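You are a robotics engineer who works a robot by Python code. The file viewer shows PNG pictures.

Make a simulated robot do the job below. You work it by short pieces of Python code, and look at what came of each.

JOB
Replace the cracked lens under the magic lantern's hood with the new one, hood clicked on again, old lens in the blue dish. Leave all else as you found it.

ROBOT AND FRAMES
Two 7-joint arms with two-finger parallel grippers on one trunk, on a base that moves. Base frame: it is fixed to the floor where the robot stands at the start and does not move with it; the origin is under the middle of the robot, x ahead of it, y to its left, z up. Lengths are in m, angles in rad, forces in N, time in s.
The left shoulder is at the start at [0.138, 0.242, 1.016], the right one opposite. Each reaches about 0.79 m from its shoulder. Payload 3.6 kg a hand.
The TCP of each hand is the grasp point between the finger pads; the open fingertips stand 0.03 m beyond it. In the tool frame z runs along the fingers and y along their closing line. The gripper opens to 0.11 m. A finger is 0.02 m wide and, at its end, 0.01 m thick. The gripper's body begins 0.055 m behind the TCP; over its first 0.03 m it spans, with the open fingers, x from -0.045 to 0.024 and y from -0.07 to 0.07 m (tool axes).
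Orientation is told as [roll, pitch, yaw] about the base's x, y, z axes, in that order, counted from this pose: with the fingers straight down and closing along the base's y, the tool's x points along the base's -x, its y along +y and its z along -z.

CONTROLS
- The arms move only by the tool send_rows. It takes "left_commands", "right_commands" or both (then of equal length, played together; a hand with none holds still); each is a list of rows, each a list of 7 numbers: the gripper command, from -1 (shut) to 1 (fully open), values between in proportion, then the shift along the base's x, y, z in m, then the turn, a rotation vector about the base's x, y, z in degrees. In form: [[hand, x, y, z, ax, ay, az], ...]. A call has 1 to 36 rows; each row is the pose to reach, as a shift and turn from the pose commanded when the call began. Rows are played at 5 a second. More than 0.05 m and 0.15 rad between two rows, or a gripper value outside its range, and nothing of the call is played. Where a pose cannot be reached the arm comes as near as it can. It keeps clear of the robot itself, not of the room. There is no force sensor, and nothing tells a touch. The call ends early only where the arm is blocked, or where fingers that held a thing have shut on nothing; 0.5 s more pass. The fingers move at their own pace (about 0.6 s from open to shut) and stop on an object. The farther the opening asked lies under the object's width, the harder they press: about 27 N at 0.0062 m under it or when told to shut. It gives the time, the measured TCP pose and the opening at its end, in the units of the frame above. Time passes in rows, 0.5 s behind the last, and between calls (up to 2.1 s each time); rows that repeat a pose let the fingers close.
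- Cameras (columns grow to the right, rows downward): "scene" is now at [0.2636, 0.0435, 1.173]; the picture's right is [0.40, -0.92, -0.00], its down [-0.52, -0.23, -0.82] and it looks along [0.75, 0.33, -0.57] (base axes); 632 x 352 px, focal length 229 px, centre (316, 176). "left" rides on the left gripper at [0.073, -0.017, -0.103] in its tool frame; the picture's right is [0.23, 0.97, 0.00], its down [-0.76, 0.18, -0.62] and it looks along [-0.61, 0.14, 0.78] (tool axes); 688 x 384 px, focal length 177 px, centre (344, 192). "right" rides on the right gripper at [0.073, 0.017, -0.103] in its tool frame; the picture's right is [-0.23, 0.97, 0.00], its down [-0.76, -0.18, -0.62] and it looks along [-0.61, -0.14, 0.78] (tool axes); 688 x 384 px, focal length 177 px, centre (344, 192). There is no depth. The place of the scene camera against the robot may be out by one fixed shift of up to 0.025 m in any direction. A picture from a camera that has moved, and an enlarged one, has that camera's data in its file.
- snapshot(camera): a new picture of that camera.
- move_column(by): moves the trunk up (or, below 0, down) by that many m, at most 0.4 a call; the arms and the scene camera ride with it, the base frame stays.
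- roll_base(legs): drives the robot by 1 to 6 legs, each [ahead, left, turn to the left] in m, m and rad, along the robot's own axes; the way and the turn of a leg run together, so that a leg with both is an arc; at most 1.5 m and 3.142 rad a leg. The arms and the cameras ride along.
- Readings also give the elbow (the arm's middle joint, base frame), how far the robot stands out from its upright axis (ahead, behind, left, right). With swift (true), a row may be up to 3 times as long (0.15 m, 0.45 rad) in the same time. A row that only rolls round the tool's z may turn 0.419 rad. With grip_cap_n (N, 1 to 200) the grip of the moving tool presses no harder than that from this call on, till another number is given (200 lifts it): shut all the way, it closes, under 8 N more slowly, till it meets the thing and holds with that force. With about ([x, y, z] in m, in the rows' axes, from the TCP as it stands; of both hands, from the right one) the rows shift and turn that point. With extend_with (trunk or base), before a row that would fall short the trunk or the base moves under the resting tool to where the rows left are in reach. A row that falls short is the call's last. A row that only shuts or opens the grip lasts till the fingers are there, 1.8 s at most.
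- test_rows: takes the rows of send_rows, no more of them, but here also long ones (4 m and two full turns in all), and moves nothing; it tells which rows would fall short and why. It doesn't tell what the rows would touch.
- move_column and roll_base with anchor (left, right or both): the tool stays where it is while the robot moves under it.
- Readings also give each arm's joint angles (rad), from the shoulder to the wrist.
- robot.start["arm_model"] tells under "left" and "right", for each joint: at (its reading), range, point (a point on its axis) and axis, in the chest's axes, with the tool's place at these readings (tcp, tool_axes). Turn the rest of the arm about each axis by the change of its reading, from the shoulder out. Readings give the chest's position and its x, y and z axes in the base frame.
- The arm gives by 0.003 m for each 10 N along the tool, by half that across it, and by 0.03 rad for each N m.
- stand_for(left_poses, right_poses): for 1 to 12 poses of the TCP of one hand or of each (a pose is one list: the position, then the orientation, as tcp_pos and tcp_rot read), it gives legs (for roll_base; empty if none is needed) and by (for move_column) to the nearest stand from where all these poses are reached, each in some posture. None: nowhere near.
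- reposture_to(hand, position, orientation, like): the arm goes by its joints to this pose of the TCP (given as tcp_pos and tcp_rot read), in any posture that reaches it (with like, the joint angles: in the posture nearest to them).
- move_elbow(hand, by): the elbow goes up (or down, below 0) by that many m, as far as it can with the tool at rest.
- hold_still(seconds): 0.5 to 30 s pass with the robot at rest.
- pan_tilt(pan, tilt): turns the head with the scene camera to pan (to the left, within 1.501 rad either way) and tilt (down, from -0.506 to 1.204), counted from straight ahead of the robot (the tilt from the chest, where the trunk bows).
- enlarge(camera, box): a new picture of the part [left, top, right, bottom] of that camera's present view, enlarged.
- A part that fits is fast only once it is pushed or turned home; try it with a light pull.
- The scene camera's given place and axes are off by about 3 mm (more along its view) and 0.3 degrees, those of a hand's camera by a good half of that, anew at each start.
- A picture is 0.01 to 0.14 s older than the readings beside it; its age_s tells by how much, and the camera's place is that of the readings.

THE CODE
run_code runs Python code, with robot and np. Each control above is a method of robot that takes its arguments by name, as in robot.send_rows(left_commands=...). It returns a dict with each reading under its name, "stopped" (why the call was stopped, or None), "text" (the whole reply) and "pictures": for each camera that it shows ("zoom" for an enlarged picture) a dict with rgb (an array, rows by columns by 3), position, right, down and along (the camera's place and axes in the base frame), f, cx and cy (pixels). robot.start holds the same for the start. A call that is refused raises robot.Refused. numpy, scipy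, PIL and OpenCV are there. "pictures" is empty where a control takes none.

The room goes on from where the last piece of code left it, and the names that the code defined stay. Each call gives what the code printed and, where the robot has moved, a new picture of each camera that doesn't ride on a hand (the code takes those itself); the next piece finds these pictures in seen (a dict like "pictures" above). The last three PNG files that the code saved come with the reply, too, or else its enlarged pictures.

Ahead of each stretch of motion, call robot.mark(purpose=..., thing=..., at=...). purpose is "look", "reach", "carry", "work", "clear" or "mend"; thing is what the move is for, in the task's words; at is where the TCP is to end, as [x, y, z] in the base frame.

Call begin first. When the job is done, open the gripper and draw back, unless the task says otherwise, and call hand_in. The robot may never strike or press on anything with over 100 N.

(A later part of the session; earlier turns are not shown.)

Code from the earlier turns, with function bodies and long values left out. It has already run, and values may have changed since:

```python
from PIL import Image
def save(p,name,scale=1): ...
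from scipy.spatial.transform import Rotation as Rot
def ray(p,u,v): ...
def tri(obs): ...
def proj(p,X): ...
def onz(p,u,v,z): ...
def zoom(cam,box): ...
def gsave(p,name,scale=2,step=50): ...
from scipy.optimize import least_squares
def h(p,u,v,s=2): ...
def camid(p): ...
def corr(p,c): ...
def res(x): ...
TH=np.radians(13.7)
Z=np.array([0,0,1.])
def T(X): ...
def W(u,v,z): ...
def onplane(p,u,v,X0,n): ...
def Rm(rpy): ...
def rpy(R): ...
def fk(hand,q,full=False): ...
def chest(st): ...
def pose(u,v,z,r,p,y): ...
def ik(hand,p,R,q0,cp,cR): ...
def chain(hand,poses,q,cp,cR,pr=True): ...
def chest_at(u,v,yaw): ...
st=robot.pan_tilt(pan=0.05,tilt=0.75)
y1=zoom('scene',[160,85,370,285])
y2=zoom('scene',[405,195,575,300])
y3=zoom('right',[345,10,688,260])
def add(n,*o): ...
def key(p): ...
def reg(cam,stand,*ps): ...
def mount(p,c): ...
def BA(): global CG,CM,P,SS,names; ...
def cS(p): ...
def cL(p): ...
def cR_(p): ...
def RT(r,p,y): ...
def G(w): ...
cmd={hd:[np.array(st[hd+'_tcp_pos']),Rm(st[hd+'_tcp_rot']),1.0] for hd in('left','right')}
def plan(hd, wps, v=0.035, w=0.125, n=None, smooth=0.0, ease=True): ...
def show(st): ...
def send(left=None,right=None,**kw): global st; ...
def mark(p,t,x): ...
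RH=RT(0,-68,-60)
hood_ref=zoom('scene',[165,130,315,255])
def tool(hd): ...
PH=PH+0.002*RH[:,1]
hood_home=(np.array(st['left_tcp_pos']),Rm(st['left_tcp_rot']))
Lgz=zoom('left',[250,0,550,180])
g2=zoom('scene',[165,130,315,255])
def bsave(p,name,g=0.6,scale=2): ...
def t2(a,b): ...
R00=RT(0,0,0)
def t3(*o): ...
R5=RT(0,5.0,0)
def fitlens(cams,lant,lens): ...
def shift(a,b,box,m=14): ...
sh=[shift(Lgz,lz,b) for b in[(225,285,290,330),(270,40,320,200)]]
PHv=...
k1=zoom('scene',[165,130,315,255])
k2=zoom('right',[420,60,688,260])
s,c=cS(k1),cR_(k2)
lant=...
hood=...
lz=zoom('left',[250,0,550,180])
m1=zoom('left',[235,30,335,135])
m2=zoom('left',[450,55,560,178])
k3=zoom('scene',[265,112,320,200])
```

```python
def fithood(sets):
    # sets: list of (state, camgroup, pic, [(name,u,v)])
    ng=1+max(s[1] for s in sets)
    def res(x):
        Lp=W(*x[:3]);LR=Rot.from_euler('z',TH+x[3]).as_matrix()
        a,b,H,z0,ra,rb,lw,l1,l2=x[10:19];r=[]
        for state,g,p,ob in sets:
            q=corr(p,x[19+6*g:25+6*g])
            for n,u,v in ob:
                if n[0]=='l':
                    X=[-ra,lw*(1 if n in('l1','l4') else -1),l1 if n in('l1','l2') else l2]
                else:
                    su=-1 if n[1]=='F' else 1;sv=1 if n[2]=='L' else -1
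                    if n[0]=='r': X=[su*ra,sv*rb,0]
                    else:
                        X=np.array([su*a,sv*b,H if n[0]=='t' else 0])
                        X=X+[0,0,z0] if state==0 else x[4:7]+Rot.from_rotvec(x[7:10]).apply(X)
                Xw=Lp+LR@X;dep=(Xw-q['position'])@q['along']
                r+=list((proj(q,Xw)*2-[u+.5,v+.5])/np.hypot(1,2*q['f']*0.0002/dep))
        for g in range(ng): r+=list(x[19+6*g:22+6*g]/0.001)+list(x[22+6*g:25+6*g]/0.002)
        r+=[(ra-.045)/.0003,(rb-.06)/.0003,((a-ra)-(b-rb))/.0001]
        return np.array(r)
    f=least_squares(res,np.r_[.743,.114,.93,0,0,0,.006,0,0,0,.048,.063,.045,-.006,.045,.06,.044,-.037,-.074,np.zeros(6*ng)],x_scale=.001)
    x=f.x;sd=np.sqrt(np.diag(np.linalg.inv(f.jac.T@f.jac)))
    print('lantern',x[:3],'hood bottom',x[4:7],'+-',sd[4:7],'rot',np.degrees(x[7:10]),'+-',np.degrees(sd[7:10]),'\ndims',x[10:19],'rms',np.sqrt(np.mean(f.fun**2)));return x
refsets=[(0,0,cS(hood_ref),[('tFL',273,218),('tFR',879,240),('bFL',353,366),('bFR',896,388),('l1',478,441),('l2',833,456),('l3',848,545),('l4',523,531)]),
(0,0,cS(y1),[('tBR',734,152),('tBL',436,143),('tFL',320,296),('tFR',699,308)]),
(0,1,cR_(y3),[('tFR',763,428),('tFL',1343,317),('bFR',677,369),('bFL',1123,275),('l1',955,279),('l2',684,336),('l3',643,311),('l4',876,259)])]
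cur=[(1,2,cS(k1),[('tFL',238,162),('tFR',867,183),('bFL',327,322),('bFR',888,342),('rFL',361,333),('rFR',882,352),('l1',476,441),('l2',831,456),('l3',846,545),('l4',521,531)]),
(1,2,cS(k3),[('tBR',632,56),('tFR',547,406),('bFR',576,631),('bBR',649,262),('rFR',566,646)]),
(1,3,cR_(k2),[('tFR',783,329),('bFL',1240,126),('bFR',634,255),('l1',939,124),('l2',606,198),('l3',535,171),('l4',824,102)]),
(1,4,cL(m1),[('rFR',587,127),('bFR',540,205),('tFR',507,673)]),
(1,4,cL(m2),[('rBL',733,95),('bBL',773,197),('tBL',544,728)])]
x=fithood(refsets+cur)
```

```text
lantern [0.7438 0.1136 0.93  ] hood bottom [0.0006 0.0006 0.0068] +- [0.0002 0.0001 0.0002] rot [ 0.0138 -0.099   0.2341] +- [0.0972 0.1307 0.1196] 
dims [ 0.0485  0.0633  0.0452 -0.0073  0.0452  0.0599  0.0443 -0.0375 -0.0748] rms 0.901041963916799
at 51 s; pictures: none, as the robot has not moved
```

```python
RH2=RT(0,-68,-60.2);PH2=PHv+W(-.0006,-.0006,0);PH2[2]=1.0005
mark('carry',"magic lantern's hood",PH2)
send(left=plan('left',[(PH2+0.0075*Z,RH2,-1),(PH2,RH2,-1)],n=4))
k4=zoom('scene',[165,130,315,255]); bsave(k4,'a.png')
def hoodchk(k): print('vs seated: tFR',shift(hood_ref,k,(420,102,458,138)),'bFL',shift(hood_ref,k,(165,170,205,196)),'bFR',shift(hood_ref,k,(425,180,450,205)),'label',shift(hood_ref,k,(235,215,430,280)))
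hoodchk(k4)
lz=zoom('left',[250,0,550,180]);Image.fromarray(np.vstack([Lgz['rgb'],lz['rgb']])).save('c.png')
```

```text
t 52.0 stopped None
left [0.743  0.1129 1.0012] cmd [0.7434 0.114  1.0005] rot [  0.46 -68.24 -60.28] w 0.0349 q [-0.271, 2.173, 0.658, 2.297, 2.325, -0.045, -0.391]
right [ 0.6751 -0.0996  1.0104] cmd [ 0.677 -0.1    1.01 ] rot [ 0.06 -0.06 -0.06] w 0.11 q [2.407, 0.532, -1.532, 1.916, -1.775, 2.086, -2.426]
chest [0.3329, 0.079, 1.0212]
vs seated: tFR (-1.0, -6.75, 0.99) bFL (-3.5, -4.75, 0.99) bFR (-0.75, -5.25, 0.95) label (-0.5, 0.0, 0.98)
at 52 s; pictures: scene, a.png, c.png
```

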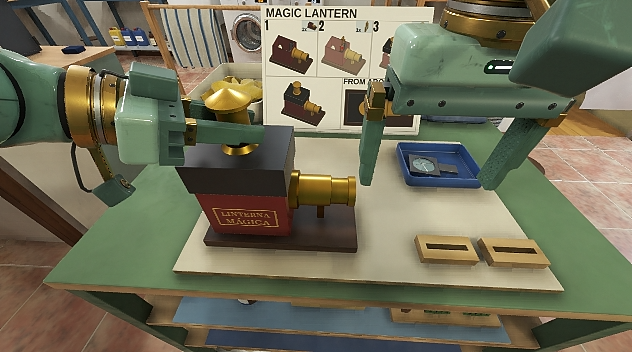

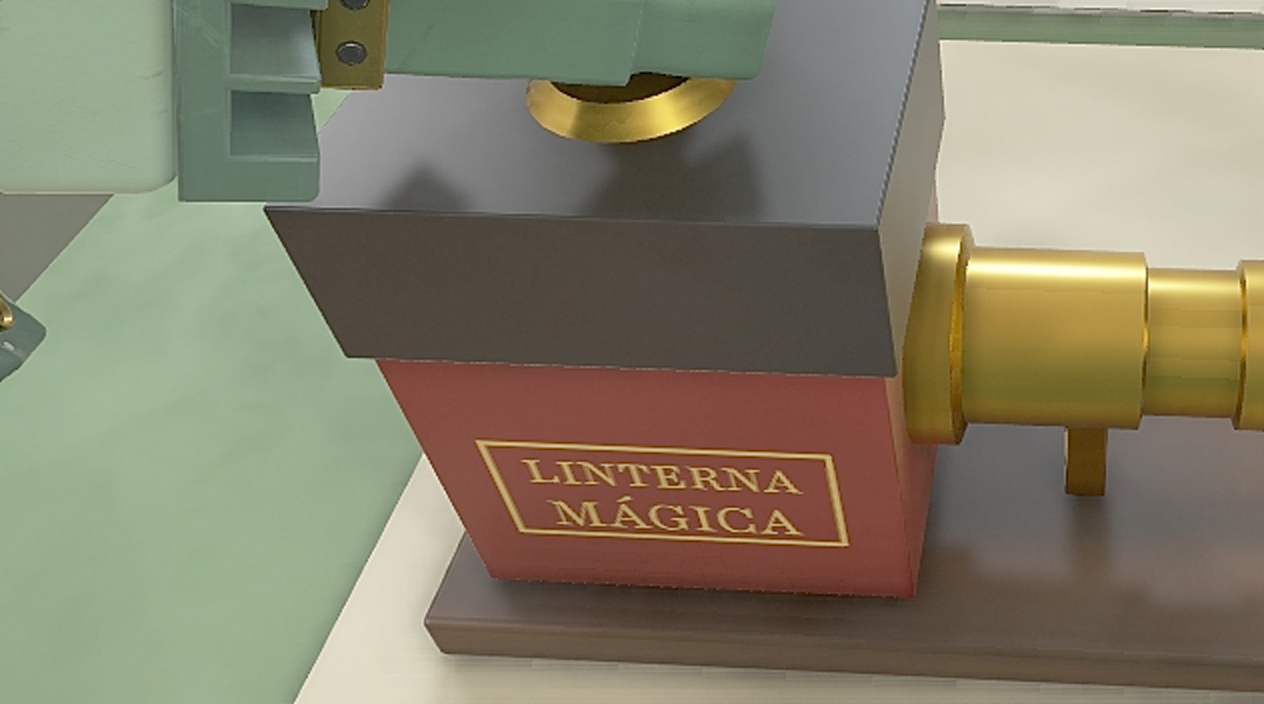

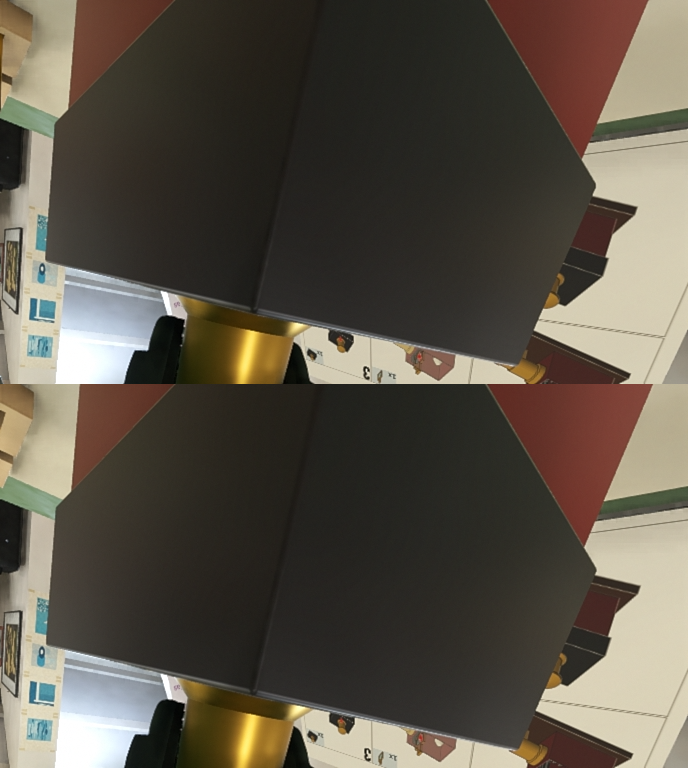

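```python
PH3=PH2.copy();PH3[2]=0.993
mark('work',"magic lantern's hood",PH3)
send(left=plan('left',[(PH3,RH2,-1)],n=4))
k5=zoom('scene',[165,130,315,255]); bsave(k5,'a.png');hoodchk(k5)
k5b=zoom('scene',[230,160,335,218])
lz5=zoom('left',[250,0,550,180]);Image.fromarray(np.vstack([Lgz['rgb'],lz5['rgb']])).save('c.png')
```

```text
t 52.9 stopped None
left [0.7424 0.1132 0.997 ] cmd [0.7434 0.114  0.993 ] rot [  0.23 -68.3  -60.17] w 0.0349 q [-0.286, 2.169, 0.66, 2.295, 2.314, -0.038, -0.396]
right [ 0.6746 -0.0996  1.0106] cmd [ 0.677 -0.1    1.01 ] rot [ 0.06 -0.06 -0.06] w 0.11 q [2.407, 0.532, -1.534, 1.916, -1.775, 2.086, -2.426]
chest [0.3316, 0.0793, 1.0231]
vs seated: tFR (0.0, -0.5, 0.98) bFL (-0.75, 0.0, 1.0) bFR (-0.25, -0.25, 0.95) label (-0.5, 0.0, 0.99)
at 53 s; pictures: scene, a.png, c.png
```

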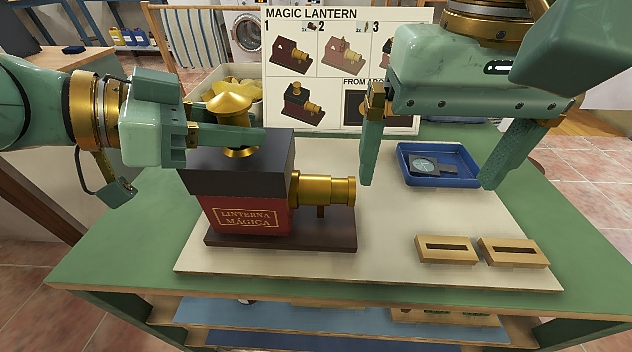

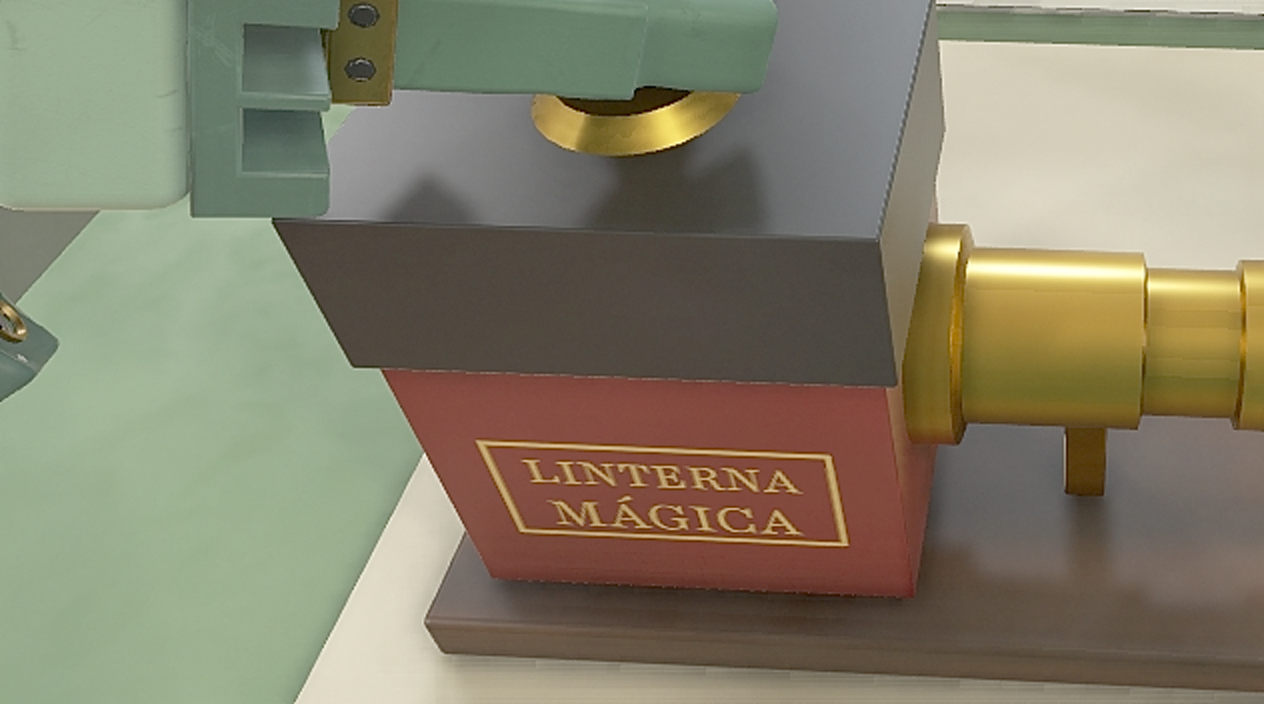

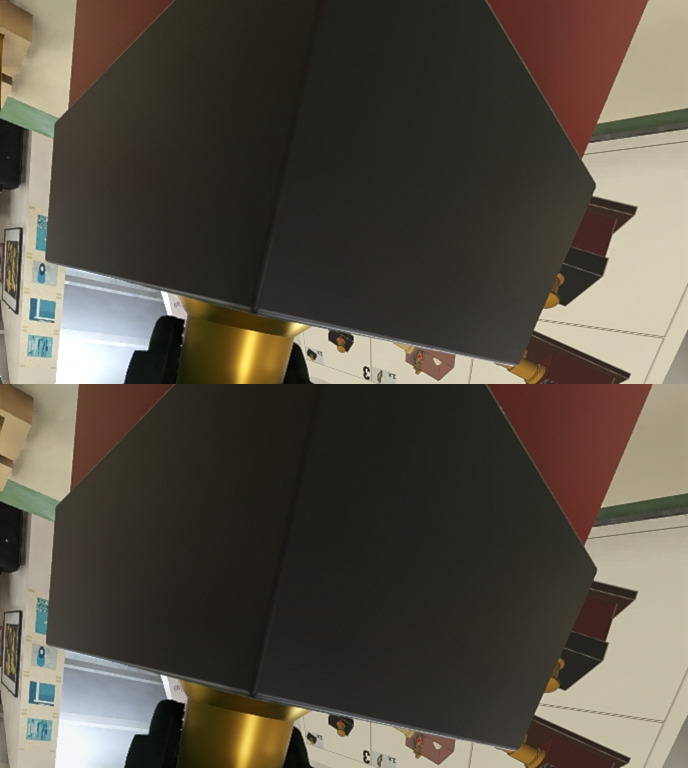

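```python
mark('work',"magic lantern's hood",PH3+0.0052*Z)
send(left=[[-1.0,0,0,z,0,0,0] for z in(0.0025,0.0043,0.0052)])
k6=zoom('scene',[165,130,315,255]); bsave(k6,'a.png');hoodchk(k6)
k6b=zoom('scene',[230,160,335,218])
def fine(k): print('top corner',shift(k5b,k,(320,45,380,95)),'bottom corner',shift(k5b,k,(330,205,372,250)),'tube',shift(k5b,k,(390,50,560,270)),'label',shift(k5b,k,(40,290,310,335)),'f',k['f'])
fine(k6b);bsave({'rgb':np.vstack([k5b['rgb'],k6b['rgb']])},'b.png',scale=1.5)
```

```text
t 53.6 stopped None
left [0.7424 0.1132 0.997 ] cmd [0.7434 0.114  0.9982] rot [  0.23 -68.3  -60.17] w 0.0349 q [-0.279, 2.169, 0.658, 2.297, 2.314, -0.038, -0.393]
right [ 0.6752 -0.0996  1.0102] cmd [ 0.677 -0.1    1.01 ] rot [ 0.06 -0.06 -0.06] w 0.11 q [2.407, 0.532, -1.532, 1.916, -1.775, 2.086, -2.426]
chest [0.3326, 0.0792, 1.0218]
vs seated: tFR (-0.75, -0.5, 0.98) bFL (-1.75, 0.0, 1.0) bFR (-0.75, -0.25, 0.95) label (-1.0, 0.0, 0.99)
top corner (-1.0, -0.25, 0.99) bottom corner (-1.0, -0.25, 0.99) tube (-0.5, -0.5, 1.0) label (-1.0, 0.0, 1.0) f 1378.1
at 54 s; pictures: scene, a.png, b.png
```

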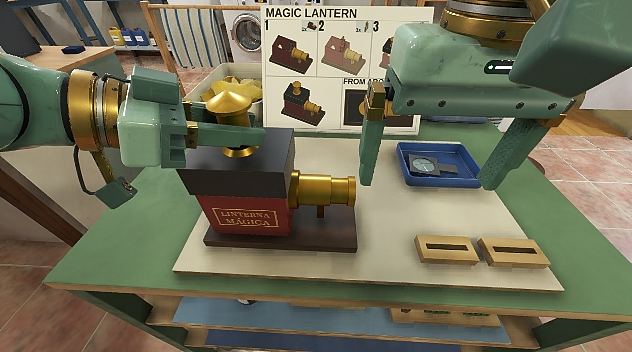

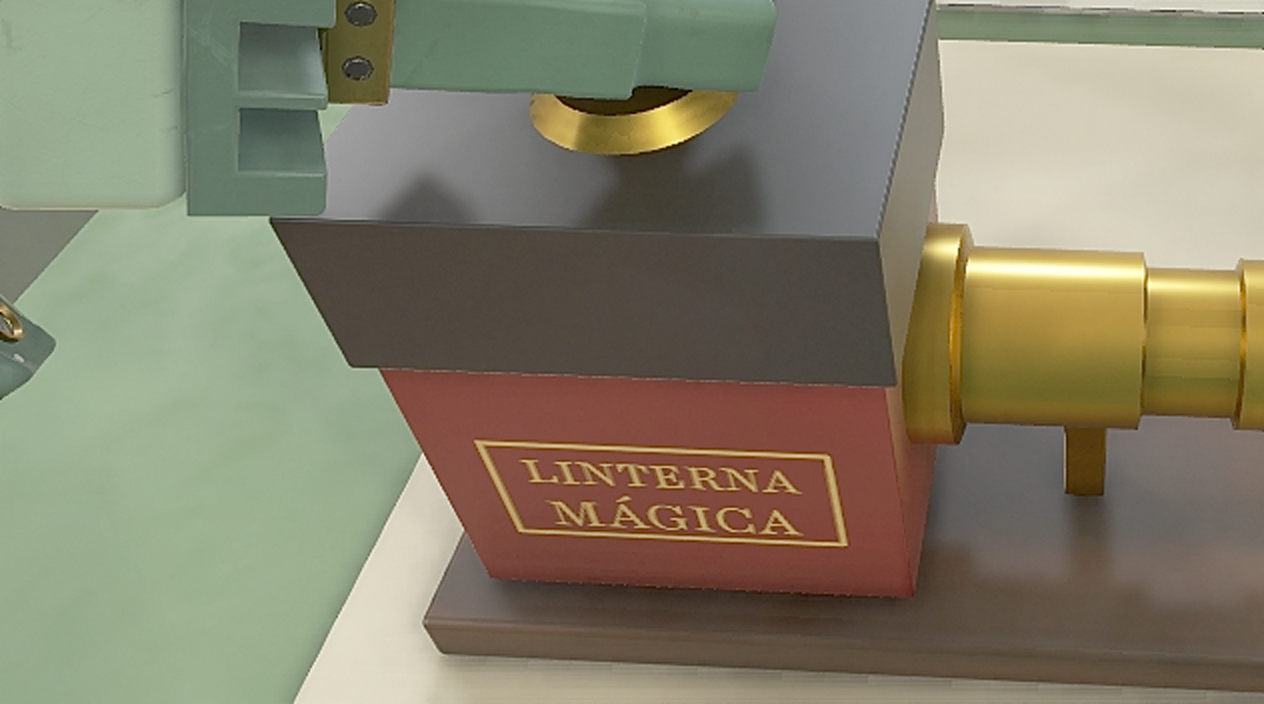

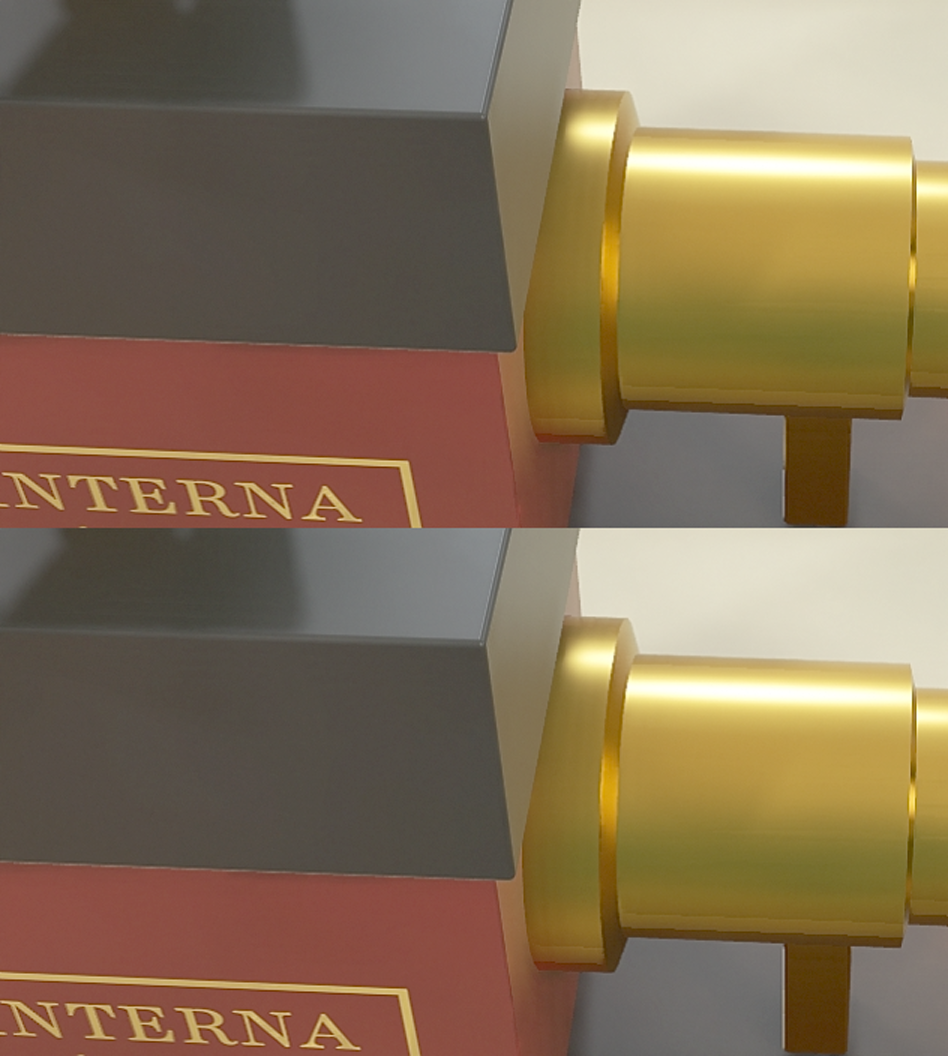

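```python
PN0=cmd['left'][0]-0.0013*Z
PE=PN0-0.10*RH2[:,2]+W(-0.03,0.09,0.01)
mark('clear',"magic lantern's hood",PE)
send(left=[[-1.0,0,0,-0.0013,0,0,0],[G(.075),0,0,-0.0013,0,0,0]])
rows=plan('left',[(PN0-0.09*RH2[:,2],RH2,G(.09),0.028),(PE,RH2,1.0)],smooth=0.8)
t=robot.test_rows(left_commands=rows)['text'];print(t)
if t.startswith('every') and st['left_gripper_width']>0.065: send(left=rows)
k7=zoom('scene',[165,130,315,255]);hoodchk(k7)
bsave({'rgb':np.vstack([hood_ref['rgb'],k7['rgb']])},'a.png',scale=1.5)
k8=zoom('scene',[380,120,580,280]);gsave(k8,'b.png')
gsave(robot.snapshot(camera='right')['pictures']['right'],'c.png')
y9=zoom('scene',[405,195,575,300]);print('blocks',shift(y2,y9,(75,195,285,245)),shift(y2,y9,(300,135,525,255)))
```

```text
t 54.3 stopped None
left [0.7416 0.1139 0.9988] cmd [0.7434 0.114  0.9969] rot [  0.17 -68.3  -60.05] w 0.0755 q [-0.281, 2.169, 0.66, 2.297, 2.314, -0.042, -0.391]
right [ 0.675  -0.0995  1.0105] cmd [ 0.677 -0.1    1.01 ] rot [ 0.06 -0.06 -0.06] w 0.11 q [2.407, 0.532, -1.532, 1.916, -1.775, 2.086, -2.426]
chest [0.3323, 0.0791, 1.0221]
every row is in reach
t 56.3 stopped None
left [0.6666 0.2835 1.0456] cmd [0.6674 0.2845 1.0444] rot [  0.46 -68.12 -60.28] w 0.11 q [0.218, 1.276, 0.716, 2.258, 2.532, -1.295, -0.033]
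right [ 0.6749 -0.0995  1.0105] cmd [ 0.677 -0.1    1.01 ] rot [ 0.06 -0.06 -0.06] w 0.11 q [2.407, 0.534, -1.532, 1.916, -1.775, 2.086, -2.426]
chest [0.3321, 0.0792, 1.0223]
vs seated: tFR (0.0, -0.75, 0.99) bFL (-0.75, 0.0, 0.99) bFR (-0.25, -0.25, 0.94) label (-0.5, 0.0, 0.98)
blocks (-0.5, -0.5, 0.92) (-0.75, -0.75, 0.99)
at 56 s; pictures: scene, a.png, b.png, c.png
```

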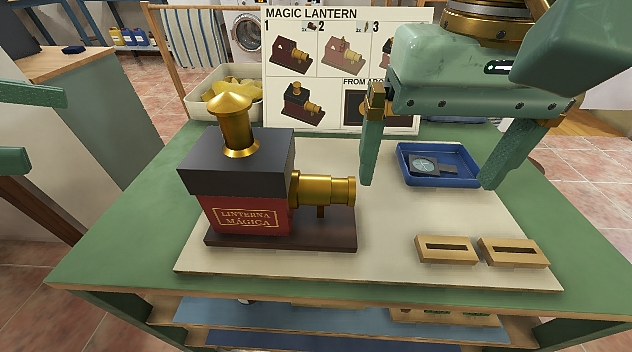

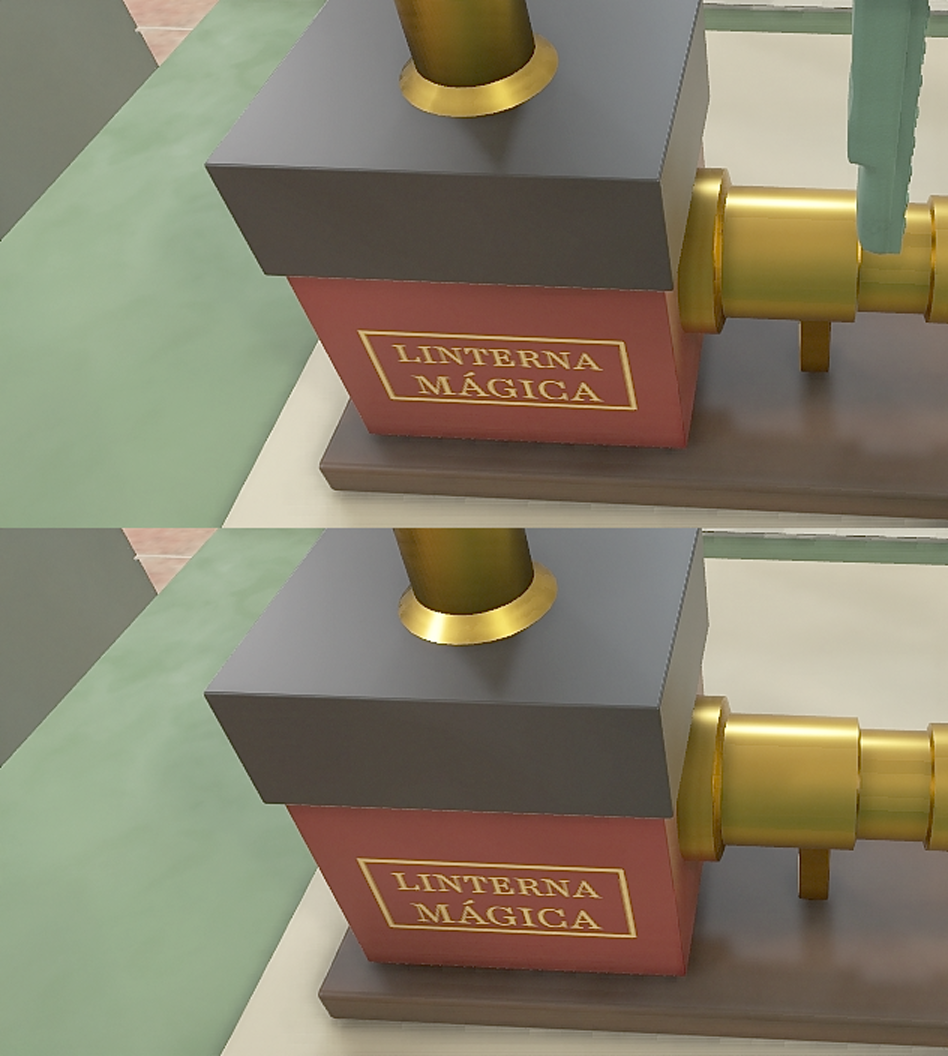

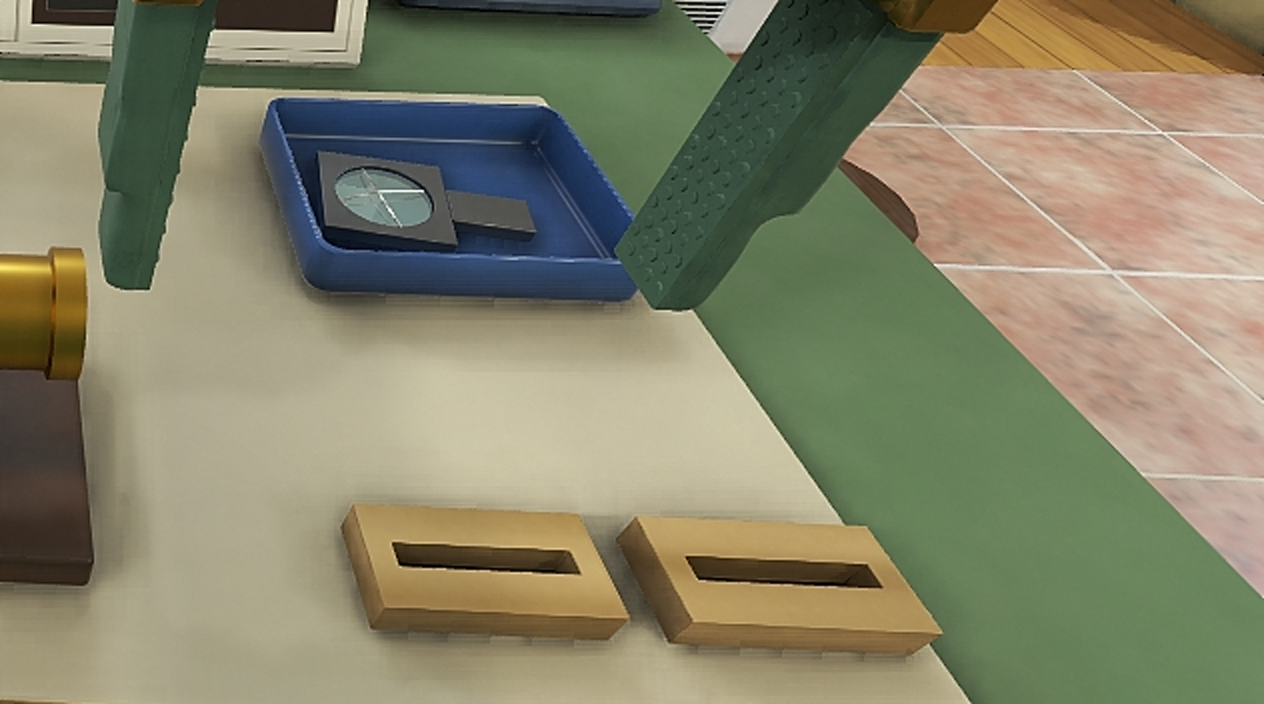

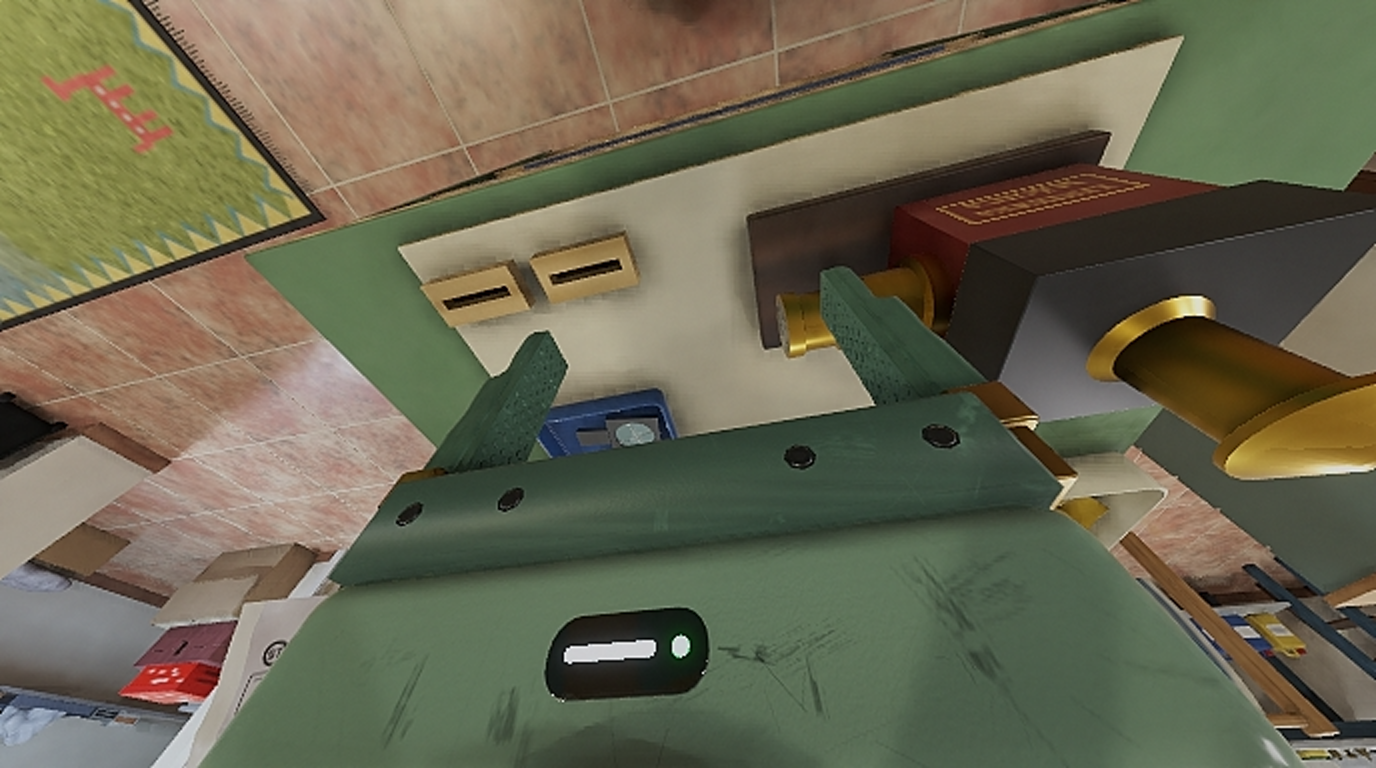

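Request:
hand_in()

```text
Handed in.
```

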